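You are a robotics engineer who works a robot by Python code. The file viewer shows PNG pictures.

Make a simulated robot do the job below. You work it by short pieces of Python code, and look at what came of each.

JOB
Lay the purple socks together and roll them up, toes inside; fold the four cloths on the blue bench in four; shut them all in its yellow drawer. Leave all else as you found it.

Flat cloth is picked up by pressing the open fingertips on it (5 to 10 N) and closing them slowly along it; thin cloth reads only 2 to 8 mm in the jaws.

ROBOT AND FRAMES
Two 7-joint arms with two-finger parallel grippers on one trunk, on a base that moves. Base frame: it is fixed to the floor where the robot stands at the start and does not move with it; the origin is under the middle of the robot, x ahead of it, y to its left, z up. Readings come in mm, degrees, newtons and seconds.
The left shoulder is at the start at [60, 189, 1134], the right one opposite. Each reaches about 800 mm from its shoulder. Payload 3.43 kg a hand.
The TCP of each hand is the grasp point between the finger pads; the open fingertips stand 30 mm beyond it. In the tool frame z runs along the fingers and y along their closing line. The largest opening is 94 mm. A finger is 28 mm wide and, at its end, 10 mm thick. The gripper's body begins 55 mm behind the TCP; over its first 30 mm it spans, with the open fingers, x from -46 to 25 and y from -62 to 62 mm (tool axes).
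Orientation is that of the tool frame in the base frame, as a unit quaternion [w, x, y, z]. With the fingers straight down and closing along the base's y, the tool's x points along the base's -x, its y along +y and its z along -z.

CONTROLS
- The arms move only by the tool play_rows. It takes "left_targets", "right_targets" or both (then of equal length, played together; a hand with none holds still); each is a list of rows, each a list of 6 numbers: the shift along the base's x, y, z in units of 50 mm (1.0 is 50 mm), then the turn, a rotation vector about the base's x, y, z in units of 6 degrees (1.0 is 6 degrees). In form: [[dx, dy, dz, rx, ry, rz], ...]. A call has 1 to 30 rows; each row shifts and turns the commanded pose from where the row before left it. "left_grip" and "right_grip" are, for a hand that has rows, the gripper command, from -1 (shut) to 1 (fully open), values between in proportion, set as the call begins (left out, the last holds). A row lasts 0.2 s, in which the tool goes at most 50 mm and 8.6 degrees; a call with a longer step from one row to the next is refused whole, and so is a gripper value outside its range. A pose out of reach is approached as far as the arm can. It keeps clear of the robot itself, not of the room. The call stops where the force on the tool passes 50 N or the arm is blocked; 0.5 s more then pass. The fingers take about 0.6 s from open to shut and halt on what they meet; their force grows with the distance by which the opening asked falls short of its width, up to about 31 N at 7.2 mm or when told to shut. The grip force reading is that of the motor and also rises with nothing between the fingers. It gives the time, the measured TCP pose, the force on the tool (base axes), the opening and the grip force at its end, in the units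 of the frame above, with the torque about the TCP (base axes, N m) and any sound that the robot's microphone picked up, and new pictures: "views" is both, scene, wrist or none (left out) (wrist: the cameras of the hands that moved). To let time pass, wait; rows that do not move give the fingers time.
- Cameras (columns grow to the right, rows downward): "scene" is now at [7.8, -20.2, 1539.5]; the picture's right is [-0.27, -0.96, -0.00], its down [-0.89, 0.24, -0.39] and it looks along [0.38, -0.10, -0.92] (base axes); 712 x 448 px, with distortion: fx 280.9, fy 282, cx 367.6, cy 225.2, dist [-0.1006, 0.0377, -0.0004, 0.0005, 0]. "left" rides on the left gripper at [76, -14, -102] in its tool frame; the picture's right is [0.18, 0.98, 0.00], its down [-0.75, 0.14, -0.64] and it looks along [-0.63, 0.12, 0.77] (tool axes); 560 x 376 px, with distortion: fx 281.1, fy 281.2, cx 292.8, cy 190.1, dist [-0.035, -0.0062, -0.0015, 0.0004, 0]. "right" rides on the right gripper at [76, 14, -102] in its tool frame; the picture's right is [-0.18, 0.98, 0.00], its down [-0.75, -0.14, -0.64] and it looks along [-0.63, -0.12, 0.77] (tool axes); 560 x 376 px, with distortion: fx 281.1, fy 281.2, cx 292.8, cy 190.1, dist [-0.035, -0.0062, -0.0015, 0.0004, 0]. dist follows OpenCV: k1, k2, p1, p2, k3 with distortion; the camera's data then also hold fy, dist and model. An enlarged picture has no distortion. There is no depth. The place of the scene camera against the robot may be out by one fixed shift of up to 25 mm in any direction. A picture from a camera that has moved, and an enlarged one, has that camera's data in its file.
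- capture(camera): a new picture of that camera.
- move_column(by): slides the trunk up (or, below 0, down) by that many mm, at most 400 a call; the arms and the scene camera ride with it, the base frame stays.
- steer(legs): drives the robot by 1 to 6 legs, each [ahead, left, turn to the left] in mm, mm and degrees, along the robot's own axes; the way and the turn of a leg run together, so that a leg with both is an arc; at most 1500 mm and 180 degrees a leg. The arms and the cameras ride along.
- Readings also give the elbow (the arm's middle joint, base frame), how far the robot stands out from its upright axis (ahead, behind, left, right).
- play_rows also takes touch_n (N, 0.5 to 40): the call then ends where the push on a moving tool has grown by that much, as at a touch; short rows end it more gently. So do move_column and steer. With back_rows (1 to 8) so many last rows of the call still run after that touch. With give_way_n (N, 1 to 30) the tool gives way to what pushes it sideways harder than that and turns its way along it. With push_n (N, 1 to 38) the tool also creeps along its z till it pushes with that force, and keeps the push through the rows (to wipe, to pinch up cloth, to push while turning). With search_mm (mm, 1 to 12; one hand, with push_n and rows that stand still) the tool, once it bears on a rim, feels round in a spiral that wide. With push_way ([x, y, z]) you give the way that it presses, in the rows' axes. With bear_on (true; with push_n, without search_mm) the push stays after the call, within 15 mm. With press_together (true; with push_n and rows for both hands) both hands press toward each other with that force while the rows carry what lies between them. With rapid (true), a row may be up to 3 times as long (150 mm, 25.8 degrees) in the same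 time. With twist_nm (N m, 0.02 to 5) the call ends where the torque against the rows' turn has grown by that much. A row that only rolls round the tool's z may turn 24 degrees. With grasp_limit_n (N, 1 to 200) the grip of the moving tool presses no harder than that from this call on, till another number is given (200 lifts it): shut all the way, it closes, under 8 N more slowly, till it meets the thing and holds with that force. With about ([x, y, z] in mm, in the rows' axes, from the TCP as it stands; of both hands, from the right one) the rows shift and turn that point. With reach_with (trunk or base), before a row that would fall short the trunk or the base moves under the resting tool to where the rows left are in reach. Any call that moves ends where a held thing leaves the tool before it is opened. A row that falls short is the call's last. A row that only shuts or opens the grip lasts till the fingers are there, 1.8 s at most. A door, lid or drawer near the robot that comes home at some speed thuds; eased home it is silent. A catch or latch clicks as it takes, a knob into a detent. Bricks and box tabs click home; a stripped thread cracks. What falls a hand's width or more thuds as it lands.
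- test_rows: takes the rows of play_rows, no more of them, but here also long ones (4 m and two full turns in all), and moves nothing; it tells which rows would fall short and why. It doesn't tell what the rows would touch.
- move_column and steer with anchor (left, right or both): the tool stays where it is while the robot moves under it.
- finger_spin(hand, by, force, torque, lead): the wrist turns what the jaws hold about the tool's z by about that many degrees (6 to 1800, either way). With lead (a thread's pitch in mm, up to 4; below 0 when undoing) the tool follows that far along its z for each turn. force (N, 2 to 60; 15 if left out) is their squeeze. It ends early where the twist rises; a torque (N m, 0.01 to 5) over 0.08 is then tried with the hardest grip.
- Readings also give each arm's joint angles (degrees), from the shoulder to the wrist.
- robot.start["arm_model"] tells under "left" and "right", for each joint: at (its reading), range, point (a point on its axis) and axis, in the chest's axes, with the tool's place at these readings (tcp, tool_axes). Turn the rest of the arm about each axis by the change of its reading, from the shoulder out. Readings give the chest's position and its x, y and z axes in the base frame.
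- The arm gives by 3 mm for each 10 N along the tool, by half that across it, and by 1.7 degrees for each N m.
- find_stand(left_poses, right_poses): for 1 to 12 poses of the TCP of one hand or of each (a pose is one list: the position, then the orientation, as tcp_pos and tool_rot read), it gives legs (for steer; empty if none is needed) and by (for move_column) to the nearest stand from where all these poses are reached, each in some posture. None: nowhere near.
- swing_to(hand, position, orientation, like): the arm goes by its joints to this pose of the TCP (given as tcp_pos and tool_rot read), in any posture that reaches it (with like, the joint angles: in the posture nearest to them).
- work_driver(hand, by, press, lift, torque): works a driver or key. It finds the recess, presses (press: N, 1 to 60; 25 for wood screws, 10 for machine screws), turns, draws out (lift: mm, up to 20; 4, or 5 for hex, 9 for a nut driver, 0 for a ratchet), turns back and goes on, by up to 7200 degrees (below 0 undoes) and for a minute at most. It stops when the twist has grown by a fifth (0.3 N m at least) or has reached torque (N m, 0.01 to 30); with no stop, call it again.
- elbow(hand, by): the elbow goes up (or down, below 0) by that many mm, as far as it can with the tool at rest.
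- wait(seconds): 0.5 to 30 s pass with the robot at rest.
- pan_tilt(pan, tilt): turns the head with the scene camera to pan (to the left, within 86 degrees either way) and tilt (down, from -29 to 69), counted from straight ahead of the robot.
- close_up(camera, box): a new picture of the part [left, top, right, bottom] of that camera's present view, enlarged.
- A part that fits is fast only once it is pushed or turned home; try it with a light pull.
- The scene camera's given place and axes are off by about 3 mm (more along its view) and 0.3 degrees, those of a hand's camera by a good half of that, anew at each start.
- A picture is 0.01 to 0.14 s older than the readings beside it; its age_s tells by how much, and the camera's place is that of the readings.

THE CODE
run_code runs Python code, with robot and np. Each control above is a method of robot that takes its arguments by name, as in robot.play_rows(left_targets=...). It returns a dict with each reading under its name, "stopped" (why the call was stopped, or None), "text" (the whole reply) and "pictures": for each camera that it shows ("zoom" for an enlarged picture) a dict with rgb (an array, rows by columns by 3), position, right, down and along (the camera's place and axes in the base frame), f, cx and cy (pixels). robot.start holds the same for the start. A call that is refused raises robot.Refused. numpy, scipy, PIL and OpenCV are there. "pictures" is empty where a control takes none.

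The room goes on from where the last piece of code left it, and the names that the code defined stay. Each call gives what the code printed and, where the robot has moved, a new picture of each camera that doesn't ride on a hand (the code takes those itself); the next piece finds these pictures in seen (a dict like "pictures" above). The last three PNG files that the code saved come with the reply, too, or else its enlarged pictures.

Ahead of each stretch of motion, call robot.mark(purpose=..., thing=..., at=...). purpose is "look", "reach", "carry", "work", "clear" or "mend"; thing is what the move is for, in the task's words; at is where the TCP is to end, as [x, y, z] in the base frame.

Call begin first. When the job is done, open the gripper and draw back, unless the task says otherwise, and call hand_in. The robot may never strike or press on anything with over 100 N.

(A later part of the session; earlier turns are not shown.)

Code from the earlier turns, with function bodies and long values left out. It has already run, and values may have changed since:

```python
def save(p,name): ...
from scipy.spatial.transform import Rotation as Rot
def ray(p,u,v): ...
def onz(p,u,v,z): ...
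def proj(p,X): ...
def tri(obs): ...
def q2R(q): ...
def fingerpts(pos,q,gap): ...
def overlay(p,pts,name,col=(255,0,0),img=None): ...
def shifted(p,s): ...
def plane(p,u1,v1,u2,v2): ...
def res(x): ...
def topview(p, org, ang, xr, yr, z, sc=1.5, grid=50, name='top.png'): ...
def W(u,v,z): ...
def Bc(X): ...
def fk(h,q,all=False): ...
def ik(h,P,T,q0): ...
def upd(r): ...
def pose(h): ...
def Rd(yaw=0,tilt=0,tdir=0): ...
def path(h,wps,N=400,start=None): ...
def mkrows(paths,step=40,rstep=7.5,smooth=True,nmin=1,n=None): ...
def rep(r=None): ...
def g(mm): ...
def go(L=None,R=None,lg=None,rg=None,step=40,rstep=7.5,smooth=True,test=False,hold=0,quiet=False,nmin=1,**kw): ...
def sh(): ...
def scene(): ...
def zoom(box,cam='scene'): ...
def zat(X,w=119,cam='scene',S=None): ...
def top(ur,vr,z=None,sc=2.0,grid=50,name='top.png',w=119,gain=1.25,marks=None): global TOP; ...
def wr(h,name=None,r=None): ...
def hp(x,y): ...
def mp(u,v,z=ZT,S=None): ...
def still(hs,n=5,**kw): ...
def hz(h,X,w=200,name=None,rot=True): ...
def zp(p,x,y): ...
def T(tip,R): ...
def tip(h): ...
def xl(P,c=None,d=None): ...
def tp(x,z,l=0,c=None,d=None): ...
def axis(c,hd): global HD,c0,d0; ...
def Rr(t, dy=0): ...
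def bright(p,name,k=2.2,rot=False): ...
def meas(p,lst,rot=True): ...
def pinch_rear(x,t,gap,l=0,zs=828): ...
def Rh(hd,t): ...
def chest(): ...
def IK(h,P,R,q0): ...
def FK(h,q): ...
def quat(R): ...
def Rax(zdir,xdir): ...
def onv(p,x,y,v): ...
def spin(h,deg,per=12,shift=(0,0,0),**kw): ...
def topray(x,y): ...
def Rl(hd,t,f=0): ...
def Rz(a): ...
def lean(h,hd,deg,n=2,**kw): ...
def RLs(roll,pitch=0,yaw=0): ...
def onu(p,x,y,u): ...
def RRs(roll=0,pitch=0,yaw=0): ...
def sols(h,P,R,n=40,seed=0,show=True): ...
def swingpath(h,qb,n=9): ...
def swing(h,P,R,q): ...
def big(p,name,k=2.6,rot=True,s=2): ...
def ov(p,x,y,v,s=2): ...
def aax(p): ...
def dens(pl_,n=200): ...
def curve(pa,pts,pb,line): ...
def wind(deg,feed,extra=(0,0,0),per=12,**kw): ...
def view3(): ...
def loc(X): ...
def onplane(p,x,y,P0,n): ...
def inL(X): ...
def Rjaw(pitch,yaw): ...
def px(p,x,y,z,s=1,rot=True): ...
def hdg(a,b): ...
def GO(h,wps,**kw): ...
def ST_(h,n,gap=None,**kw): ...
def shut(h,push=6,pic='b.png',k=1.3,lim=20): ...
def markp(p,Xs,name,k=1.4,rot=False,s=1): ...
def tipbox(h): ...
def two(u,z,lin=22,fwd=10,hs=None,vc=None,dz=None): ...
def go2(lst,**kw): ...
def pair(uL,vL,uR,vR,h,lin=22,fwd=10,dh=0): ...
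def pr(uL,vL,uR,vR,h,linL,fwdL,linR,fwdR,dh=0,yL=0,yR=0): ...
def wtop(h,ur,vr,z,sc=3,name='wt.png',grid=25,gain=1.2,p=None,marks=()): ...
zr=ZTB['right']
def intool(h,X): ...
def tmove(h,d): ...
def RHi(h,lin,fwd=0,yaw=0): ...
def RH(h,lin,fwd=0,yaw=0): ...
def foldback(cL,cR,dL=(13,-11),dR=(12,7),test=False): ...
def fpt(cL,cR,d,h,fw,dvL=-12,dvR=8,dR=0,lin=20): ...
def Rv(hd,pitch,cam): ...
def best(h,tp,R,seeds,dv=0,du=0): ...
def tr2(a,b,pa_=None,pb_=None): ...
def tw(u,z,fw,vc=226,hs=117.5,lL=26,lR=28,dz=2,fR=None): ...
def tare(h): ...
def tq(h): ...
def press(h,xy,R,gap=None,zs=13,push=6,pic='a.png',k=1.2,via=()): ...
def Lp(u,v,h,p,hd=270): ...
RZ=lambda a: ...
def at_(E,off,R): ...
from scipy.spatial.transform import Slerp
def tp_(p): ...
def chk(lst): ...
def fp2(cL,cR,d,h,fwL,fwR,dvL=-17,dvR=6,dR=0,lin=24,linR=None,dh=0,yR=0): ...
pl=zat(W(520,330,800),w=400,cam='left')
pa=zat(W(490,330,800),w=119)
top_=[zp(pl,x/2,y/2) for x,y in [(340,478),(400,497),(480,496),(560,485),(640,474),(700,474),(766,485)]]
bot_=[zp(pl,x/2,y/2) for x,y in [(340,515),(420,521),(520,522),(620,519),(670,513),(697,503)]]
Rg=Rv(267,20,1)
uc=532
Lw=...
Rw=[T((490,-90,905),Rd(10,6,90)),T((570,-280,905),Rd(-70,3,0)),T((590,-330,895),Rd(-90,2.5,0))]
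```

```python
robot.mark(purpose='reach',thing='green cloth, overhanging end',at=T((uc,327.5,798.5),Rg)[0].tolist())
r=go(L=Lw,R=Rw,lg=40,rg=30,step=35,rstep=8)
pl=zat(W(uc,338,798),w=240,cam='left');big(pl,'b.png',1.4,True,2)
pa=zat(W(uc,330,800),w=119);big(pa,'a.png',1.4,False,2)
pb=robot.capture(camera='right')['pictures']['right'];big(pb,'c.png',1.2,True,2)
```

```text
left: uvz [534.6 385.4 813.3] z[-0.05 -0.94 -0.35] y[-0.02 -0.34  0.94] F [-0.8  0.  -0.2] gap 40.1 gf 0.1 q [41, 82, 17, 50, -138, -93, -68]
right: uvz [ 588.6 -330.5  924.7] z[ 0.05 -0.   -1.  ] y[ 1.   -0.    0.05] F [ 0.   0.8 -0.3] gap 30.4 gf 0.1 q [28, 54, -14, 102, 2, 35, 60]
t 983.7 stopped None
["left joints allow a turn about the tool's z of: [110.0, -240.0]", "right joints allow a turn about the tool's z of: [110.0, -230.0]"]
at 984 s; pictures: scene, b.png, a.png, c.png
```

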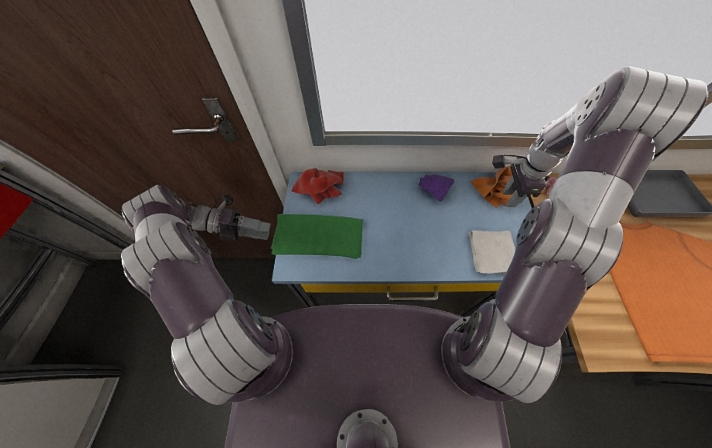

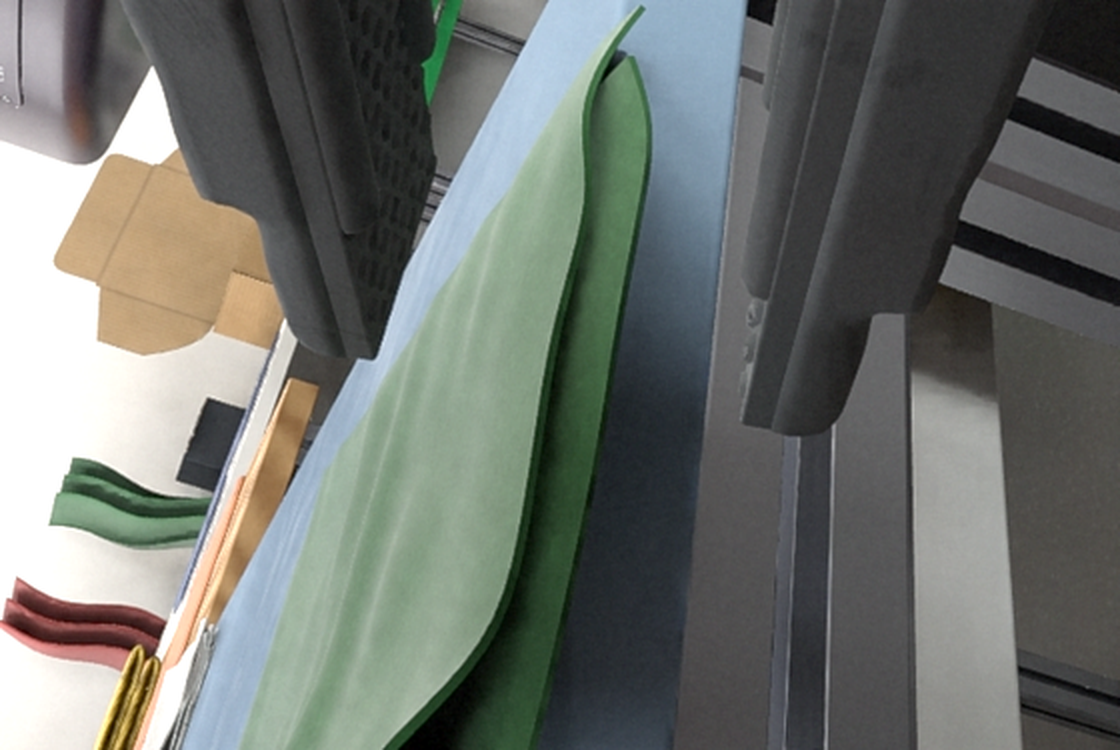

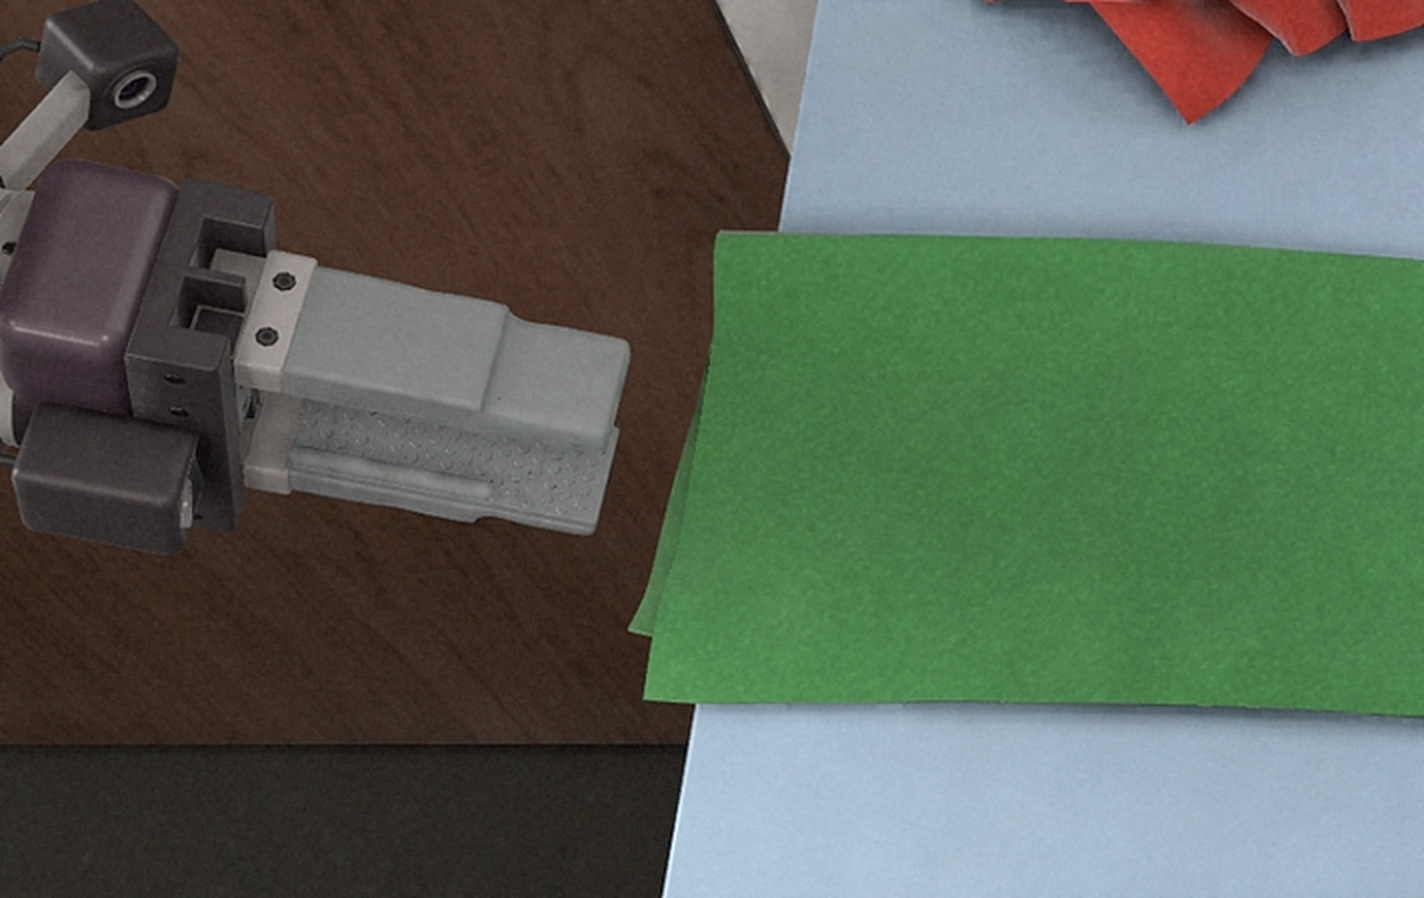

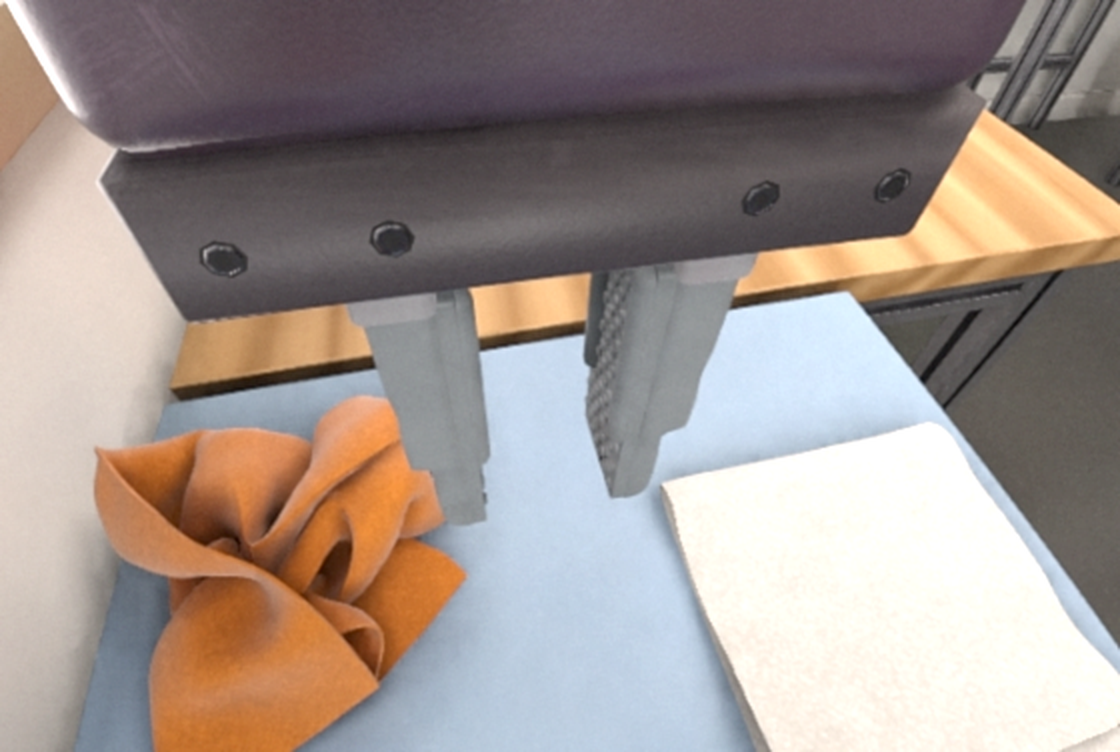

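```python
r=go(L=[T((uc,327.8,799),Rg)],step=12,quiet=True)
ST_('left',5,gap=0,grasp_limit_n=24)
pl=zat(W(uc,333,798),w=200,cam='left');big(pl,'b.png',1.4,True,2)
pa=zat(W(uc,330,800),w=119);big(pa,'a.png',1.4,False,2)
```

```text
left: uvz [533.8 355.7 811.1] z[-0.05 -0.94 -0.34] y[-0.02 -0.34  0.94] F [-0.7 -0.6  3.9] gap 2.7 gf 31.4 q [39, 78, 20, 54, -135, -89, -70]
right: uvz [ 588.5 -331.   924.5] z[ 0.05 -0.   -1.  ] y[ 1.   -0.    0.05] F [ 0.3  0.6 -0.5] gap 30.4 gf 0.0 q [28, 54, -14, 102, 2, 35, 60]
t 986.9 stopped None
["left joints allow a turn about the tool's z of: [100.0, -240.0]"]
at 987 s; pictures: scene, b.png, a.png
```

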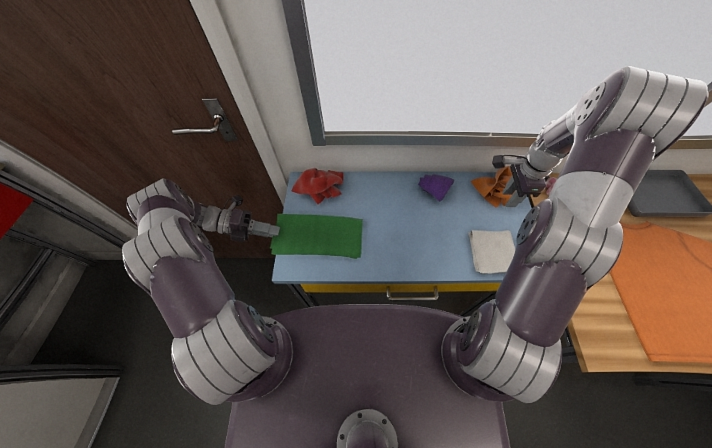

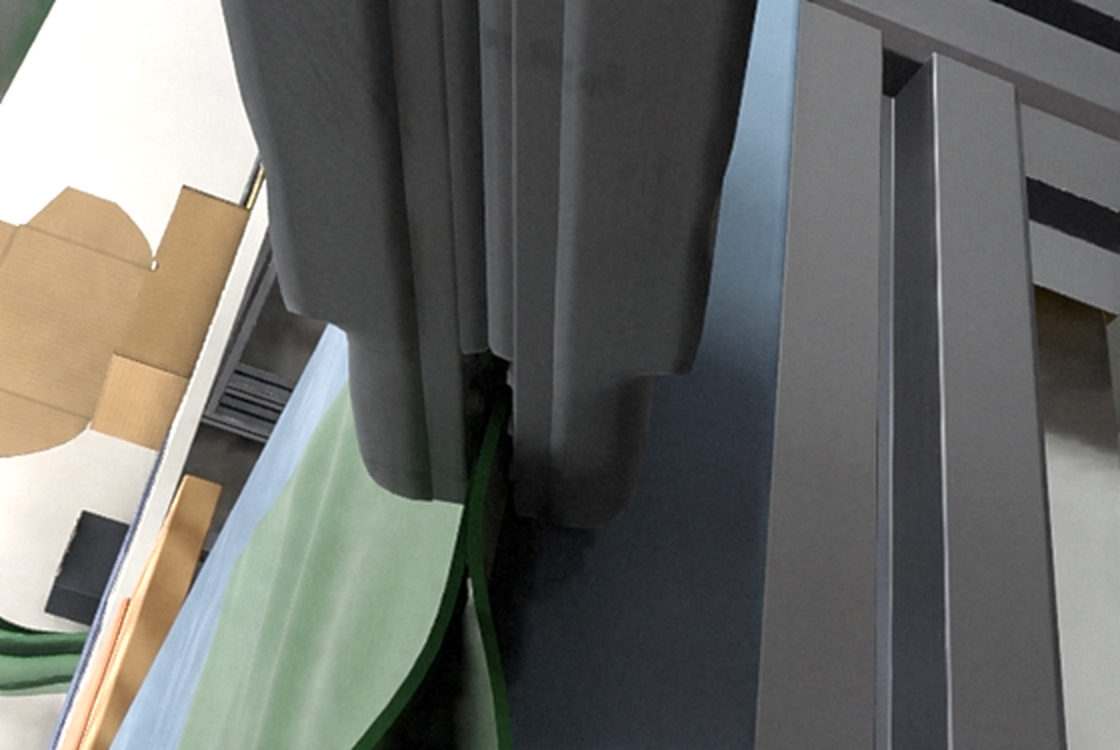

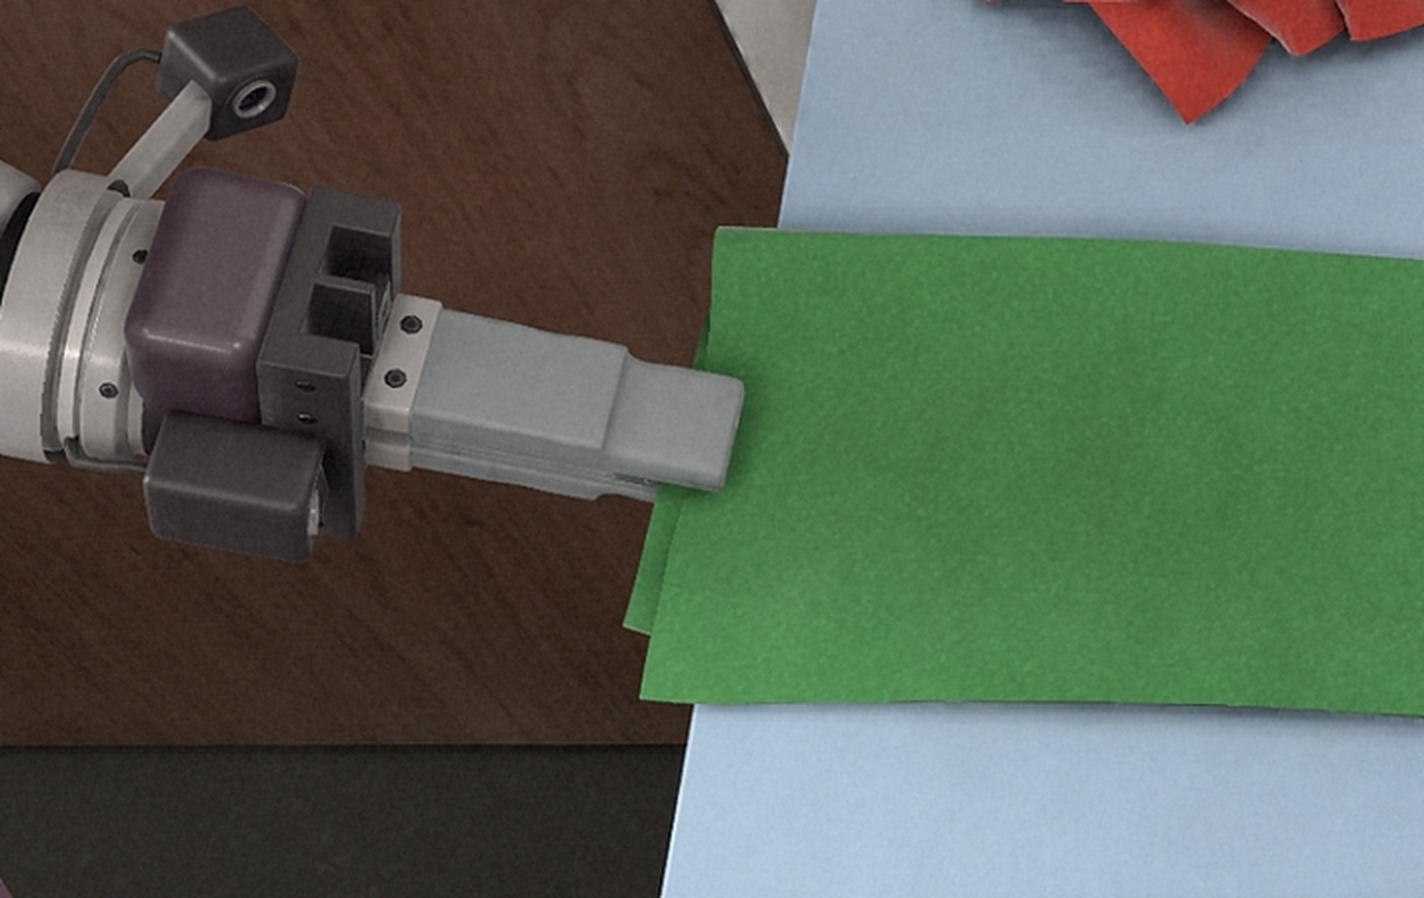

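```python
v0=-80
robot.mark(purpose='carry',thing='green cloth',at=Lp(468,v0-157,120,52)[0].tolist())
r=go(L=[Lp(532,330,22,24,267),Lp(530,303,125,42,268),Lp(508,215,245,52),Lp(470,85,272,55)],step=28,hold=1)
pa=zat(W(470,85,950),w=200);big(pa,'a.png',1.3,False,2)
pl=robot.capture(camera='left')['pictures']['left'];big(pl,'b.png',1.3,True,2)
pb=zat(W(470,85,950),w=300,cam='right') if False else None
```

```text
left: uvz [ 470.4  102.  1092.2] z[-0.   -0.57 -0.82] y[-0.   -0.82  0.57] F [-0.4 -0.  -0.6] gap 2.7 gf 31.2 q [-8, -4, 24, 115, -133, -51, -25]
right: uvz [ 588.4 -331.1  924.2] z[ 0.05 -0.   -1.  ] y[ 1.   -0.    0.05] F [-0.2  0.8 -0.6] gap 30.4 gf 0.1 q [28, 54, -14, 102, 2, 35, 60]
t 991.3 stopped None
["left joints allow a turn about the tool's z of: [150.0, -200.0]"]
at 993 s; pictures: scene, a.png, b.png
```

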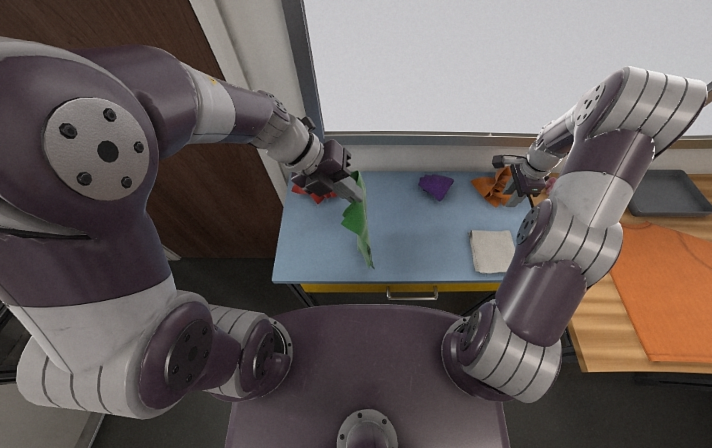

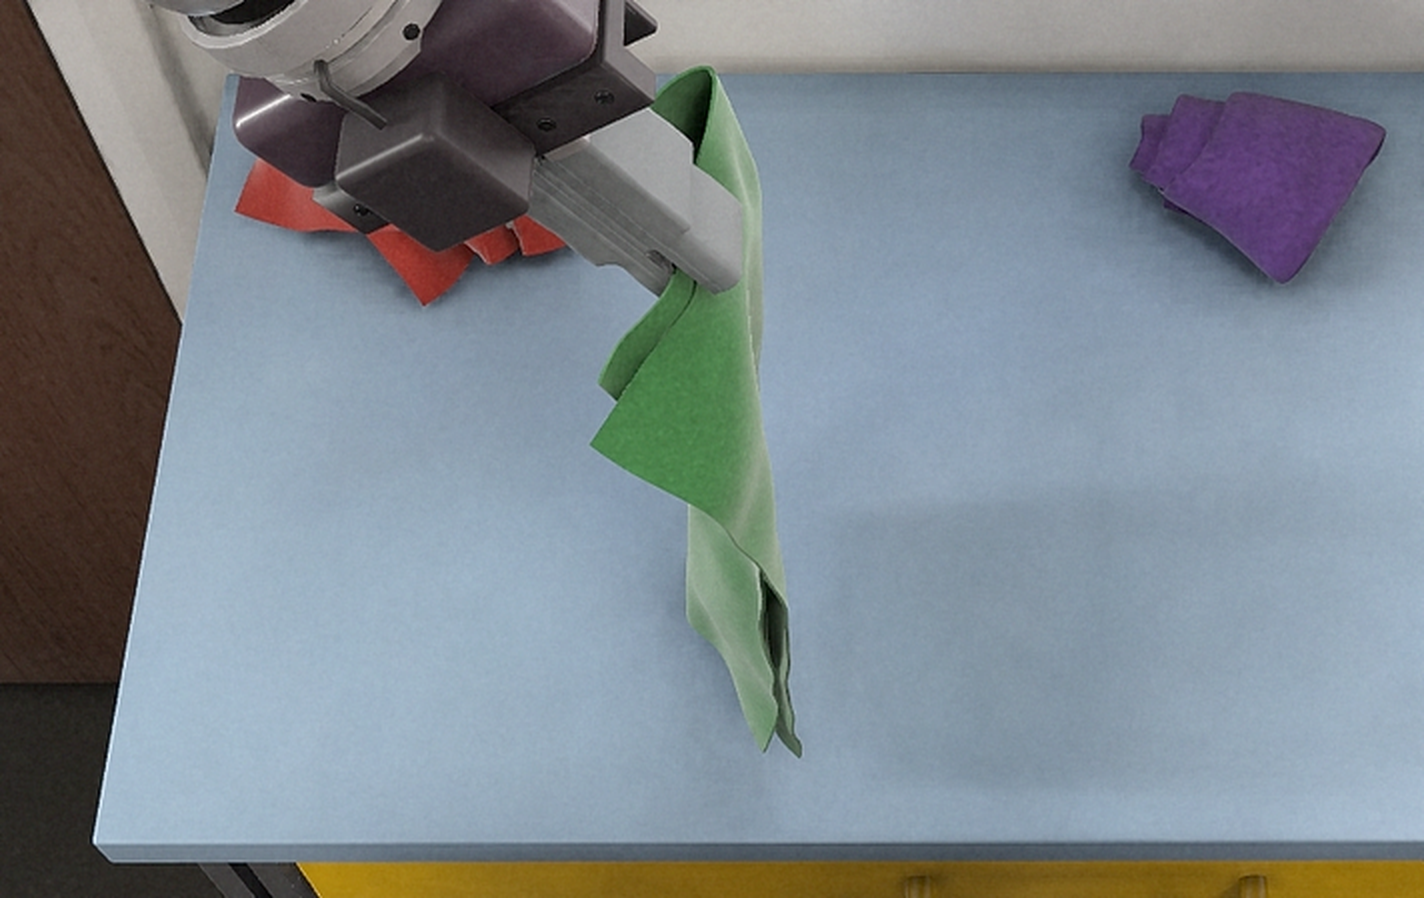

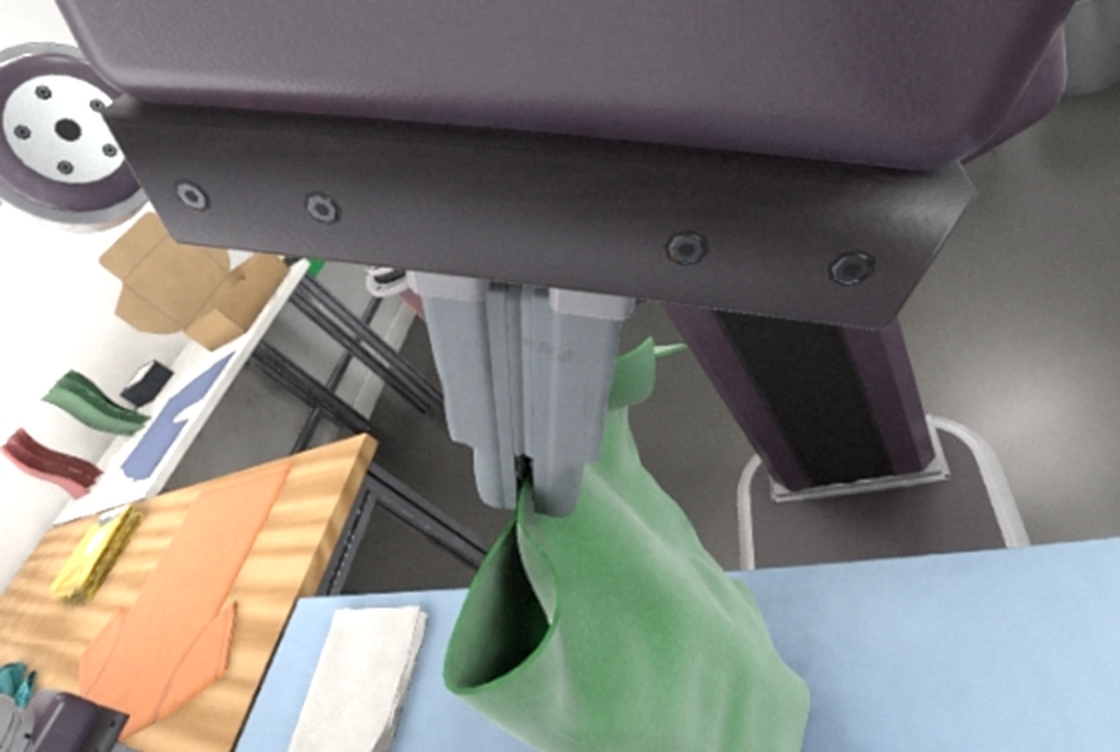

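```python
r=go(L=[Lp(468,15,250,55),Lp(468,-65,220,55),Lp(468,-145,183,54),Lp(468,v0-155,120,52)],step=22,hold=1)
top((370,620),(-330,40),z=800,sc=3,name='a.png')
pl=robot.capture(camera='left')['pictures']['left'];big(pl,'b.png',1.2,True,2)
```

```text
left: uvz [ 467.7 -215.9  941.1] z[ 0.   -0.61 -0.79] y[-0.   -0.79  0.61] F [-0.5 -0.1 -0.5] gap 2.7 gf 31.2 q [-51, 38, 26, 78, -106, -24, -15]
right: uvz [ 588.3 -330.9  924.4] z[ 0.05 -0.   -1.  ] y[ 1.   -0.    0.05] F [0.3 0.2 0. ] gap 30.4 gf 0.1 q [28, 54, -14, 102, 2, 35, 60]
t 997.4 stopped None
["left joints allow a turn about the tool's z of: [190.0, -190.0]"]
at 997 s; pictures: scene, a.png, b.png
```

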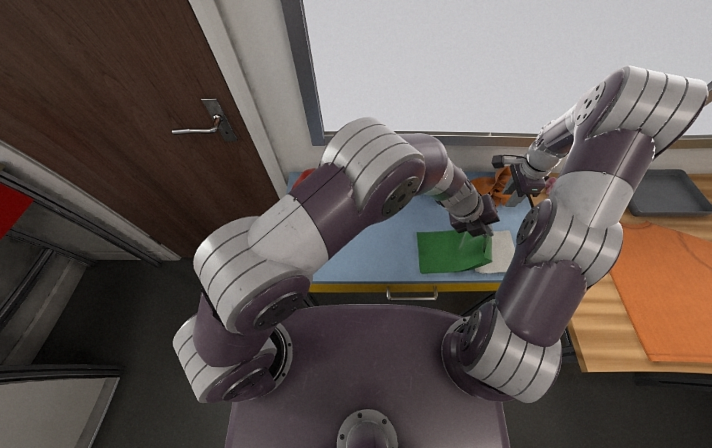

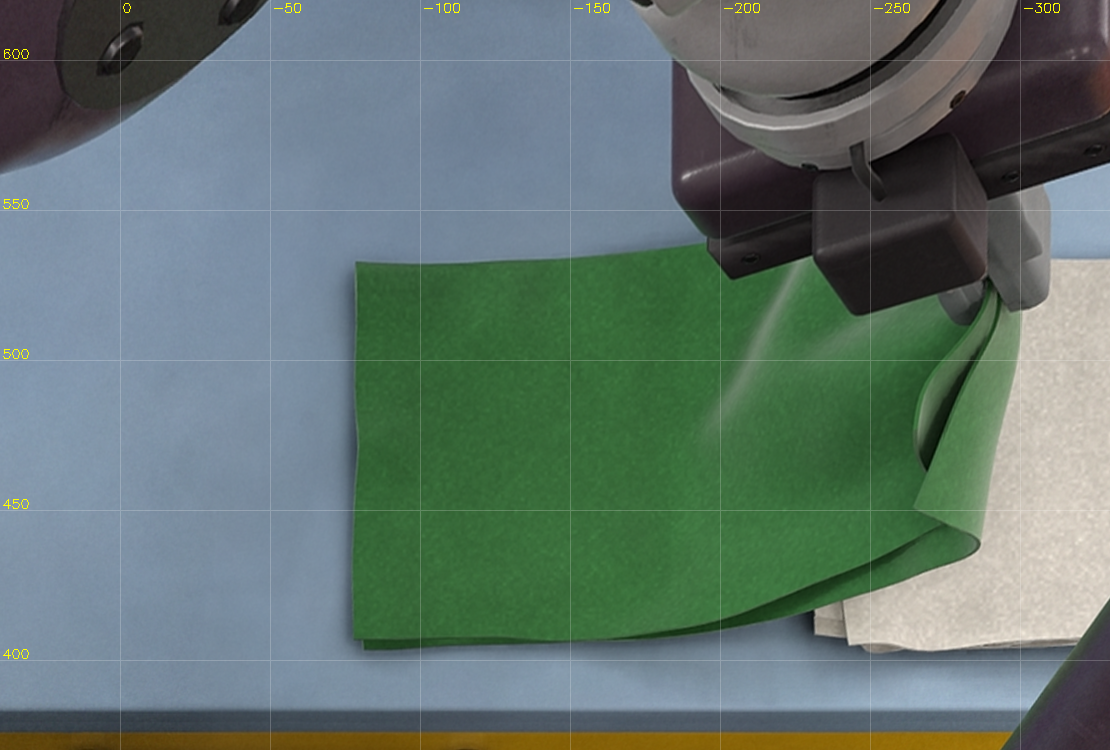

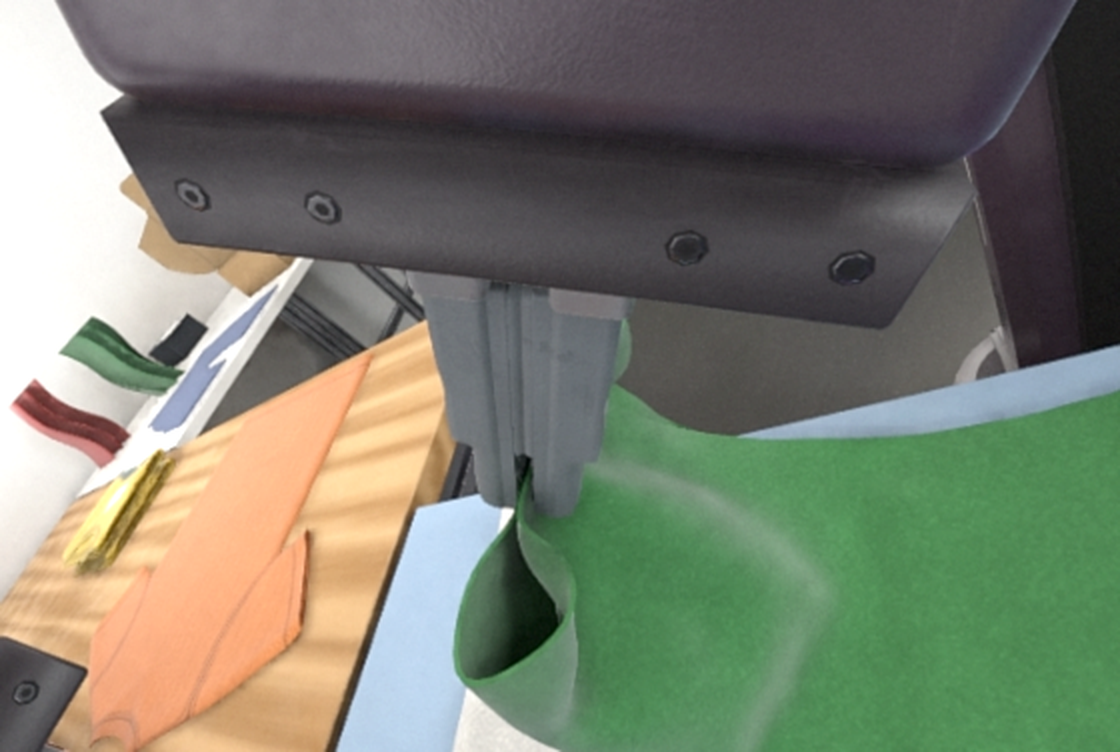

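```python
v0=-78
robot.mark(purpose='work',thing='green cloth: second fold',at=Lp(472,v0-17,18,42)[0].tolist())
r=go(L=[Lp(469,v0-113,112,50),Lp(471,v0-65,65,48),Lp(472,v0-19,20,42)],step=14,hold=1)
top((370,620),(-290,20),z=803,sc=3,name='a.png')
pl=robot.capture(camera='left')['pictures']['left'];big(pl,'b.png',1.2,True,2)
```

```text
left: uvz [472.2 -74.8 837.4] z[ 0.   -0.74 -0.67] y[ 0.   -0.67  0.74] F [-0.4  0.  -0.3] gap 2.7 gf 30.8 q [-32, 29, 64, 71, -72, -41, -70]
right: uvz [ 588.2 -331.4  924.2] z[ 0.05 -0.   -1.  ] y[ 1.   -0.    0.05] F [ 0.1  1.  -0.6] gap 30.4 gf 0.1 q [28, 54, -14, 102, 2, 35, 60]
t 1000.6 stopped None
["left joints allow a turn about the tool's z of: [120.0, -260.0]"]
at 1001 s; pictures: scene, a.png, b.png
```

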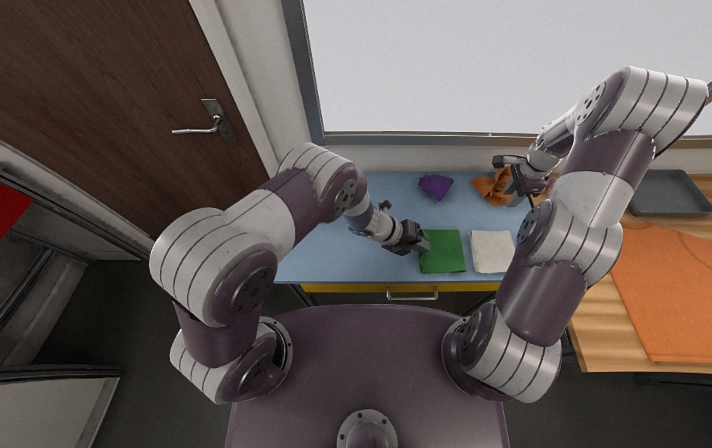

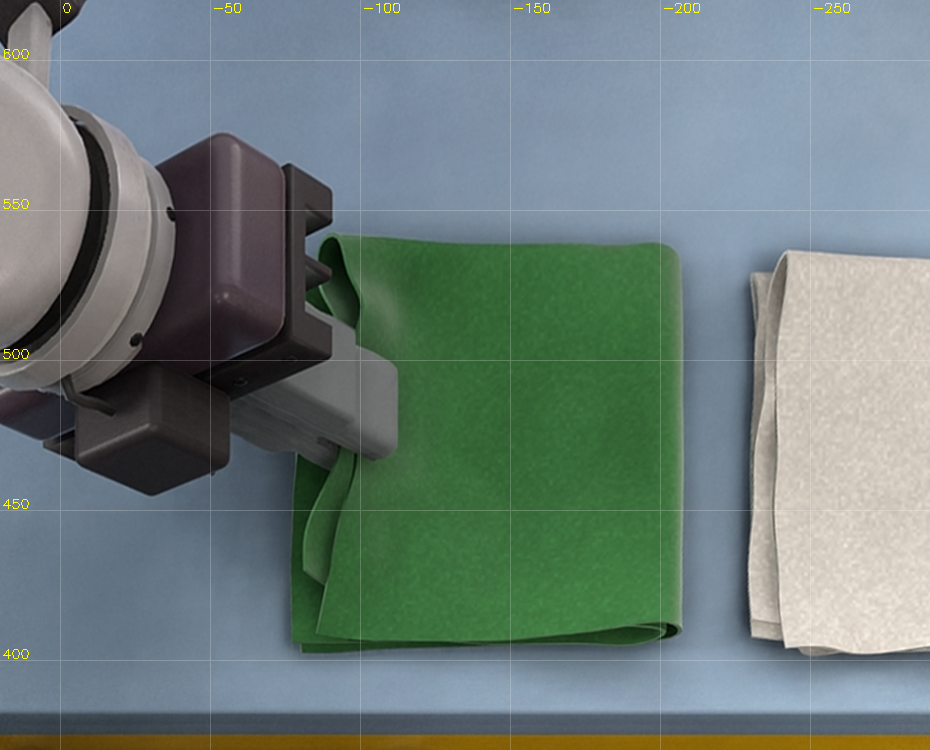

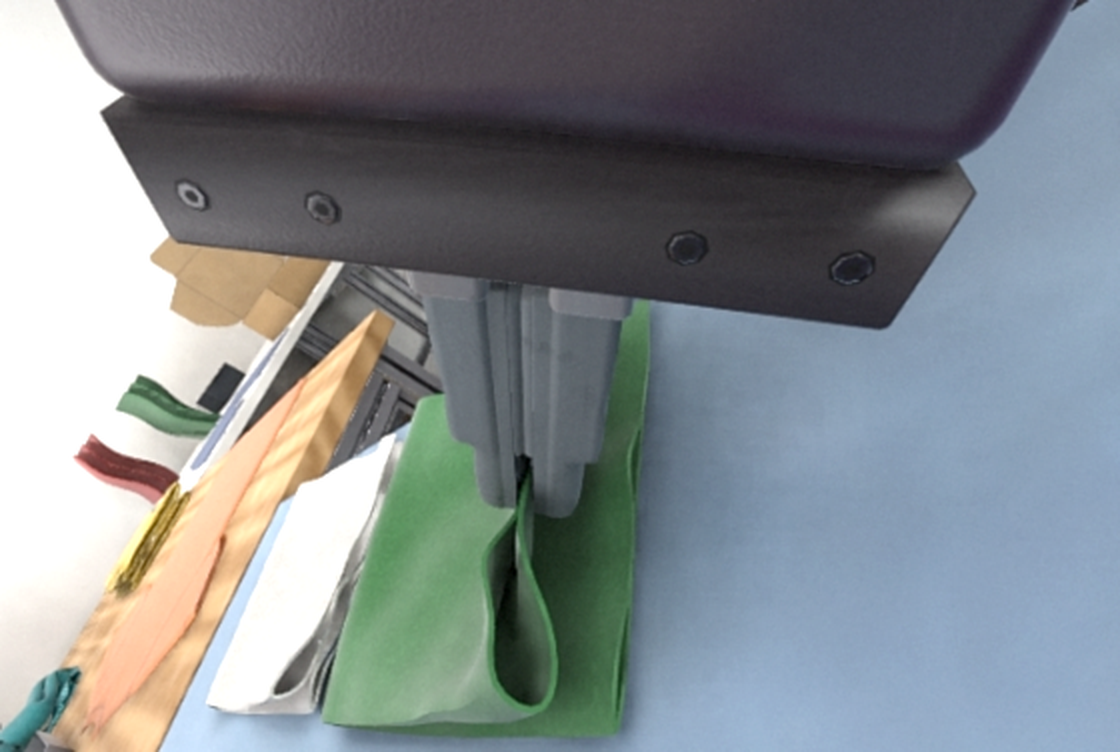

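```python
r=go(L=[Lp(471,v0-11,19,42)],step=5,quiet=True)
robot.mark(purpose='clear',thing='green cloth',at=Lp(471,v0+70,70,46)[0].tolist())
r=go(L=[Lp(471,v0-9,23,42)],lg=20,step=2,quiet=True)
r=go(L=[Lp(471,v0+16,28,42),Lp(471,v0+70,70,46)],step=16)
top((370,620),(-290,20),z=803,sc=3,name='a.png')
pl=zat(W(470,-130,803),w=360,cam='left');big(pl,'b.png',1.2,True,2)
pb=zat(W(680,-340,803),w=330,cam='right');big(pb,'c.png',1.2,True,2)
```

```text
left: uvz [470.5  13.3 889.9] z[ 0.   -0.7  -0.72] y[ 0.01 -0.72  0.7 ] F [-0.4  0.2 -0.2] gap 19.8 gf 0.1 q [-20, 14, 62, 89, -86, -41, -68]
right: uvz [ 588.1 -331.1  924.4] z[ 0.05 -0.   -1.  ] y[ 1.   -0.    0.05] F [-0.2  0.7 -0.3] gap 30.4 gf 0.0 q [28, 54, -14, 102, 2, 35, 60]
t 1003.8 stopped None
["left joints allow a turn about the tool's z of: [120.0, -260.0]"]
at 1004 s; pictures: scene, a.png, b.png, c.png
```

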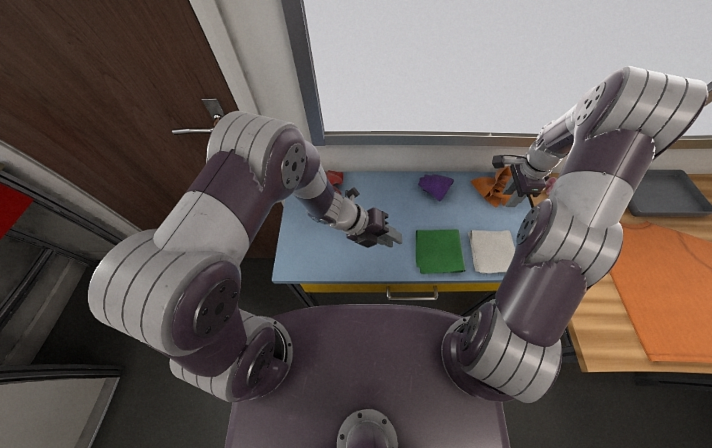

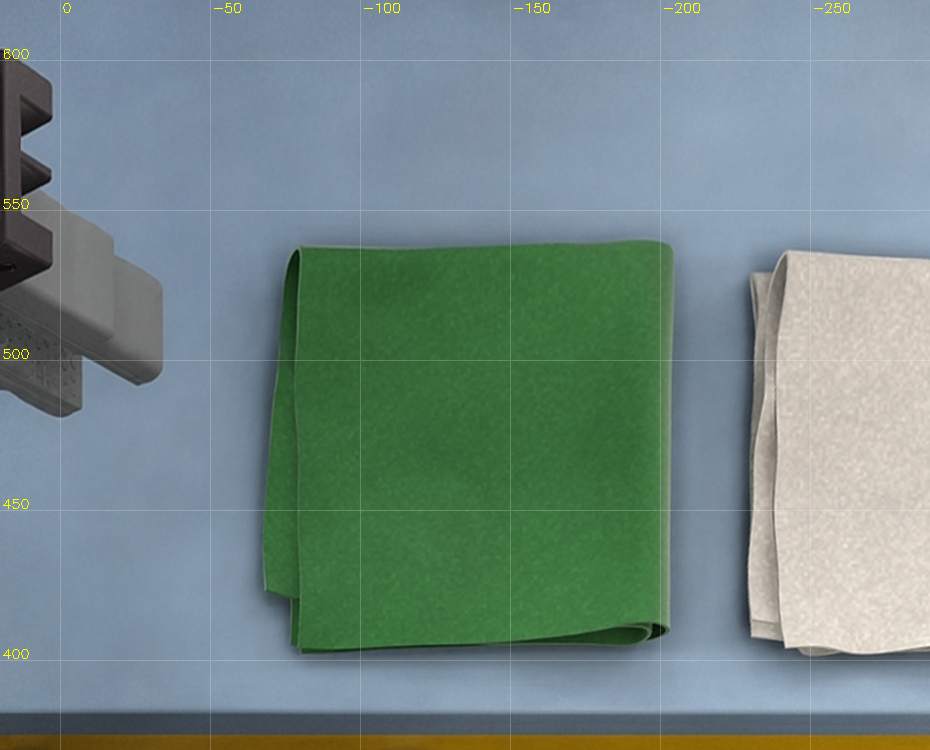

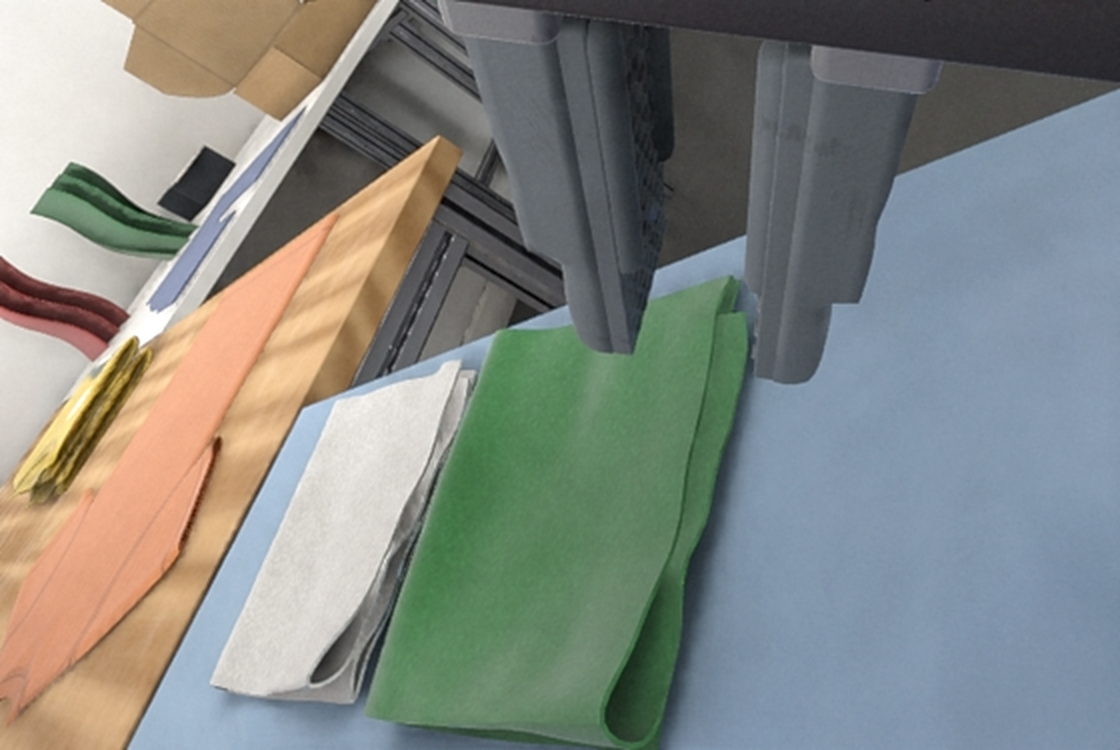

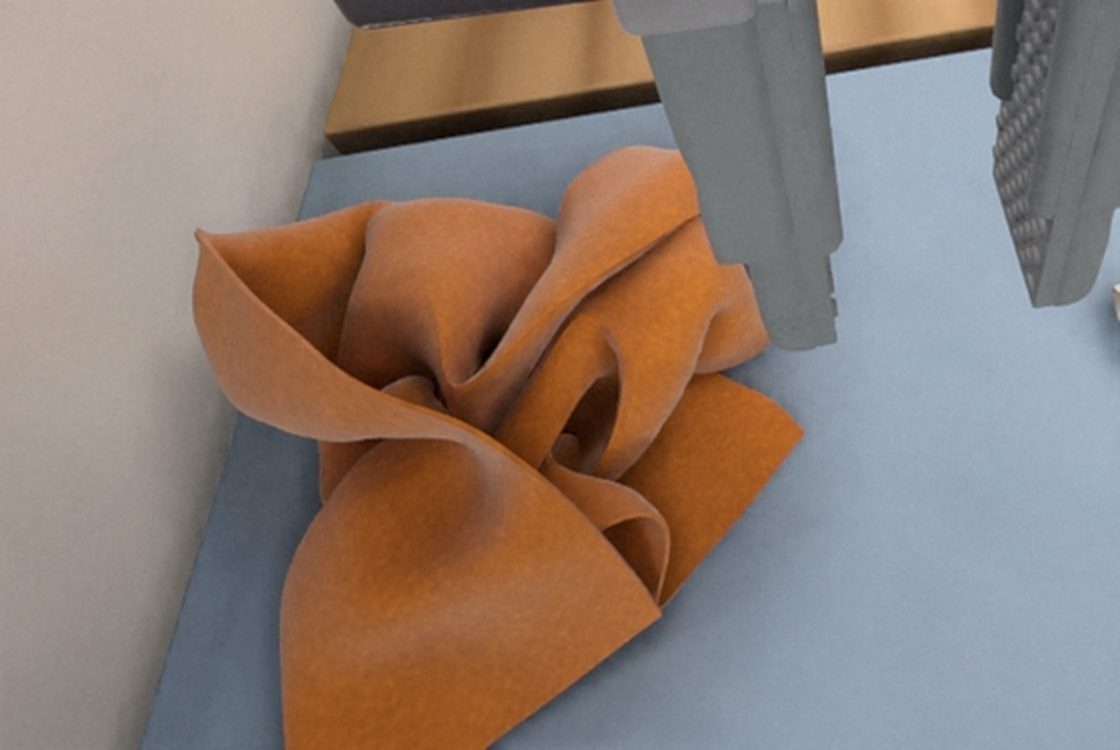

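```python
pw=wtop('right',(570,800),(-460,-220),zr,sc=4,name='a.png')
pa=zat(W(690,-330,810),w=119);big(pa,'b.png',1.3,False,2)
big(pw,'c.png',1.2,True,2)
for p_ in [(803,432),(720,373),(665,603)]: print(px(pb,*p_,zr+1,2).round(1))
```

```text
[ 618.6 -339.4  804.5]
[ 638.5 -359.2  804.5]
[ 653.4 -307.5  804.5]
at 1004 s; pictures: a.png, b.png, c.png
```

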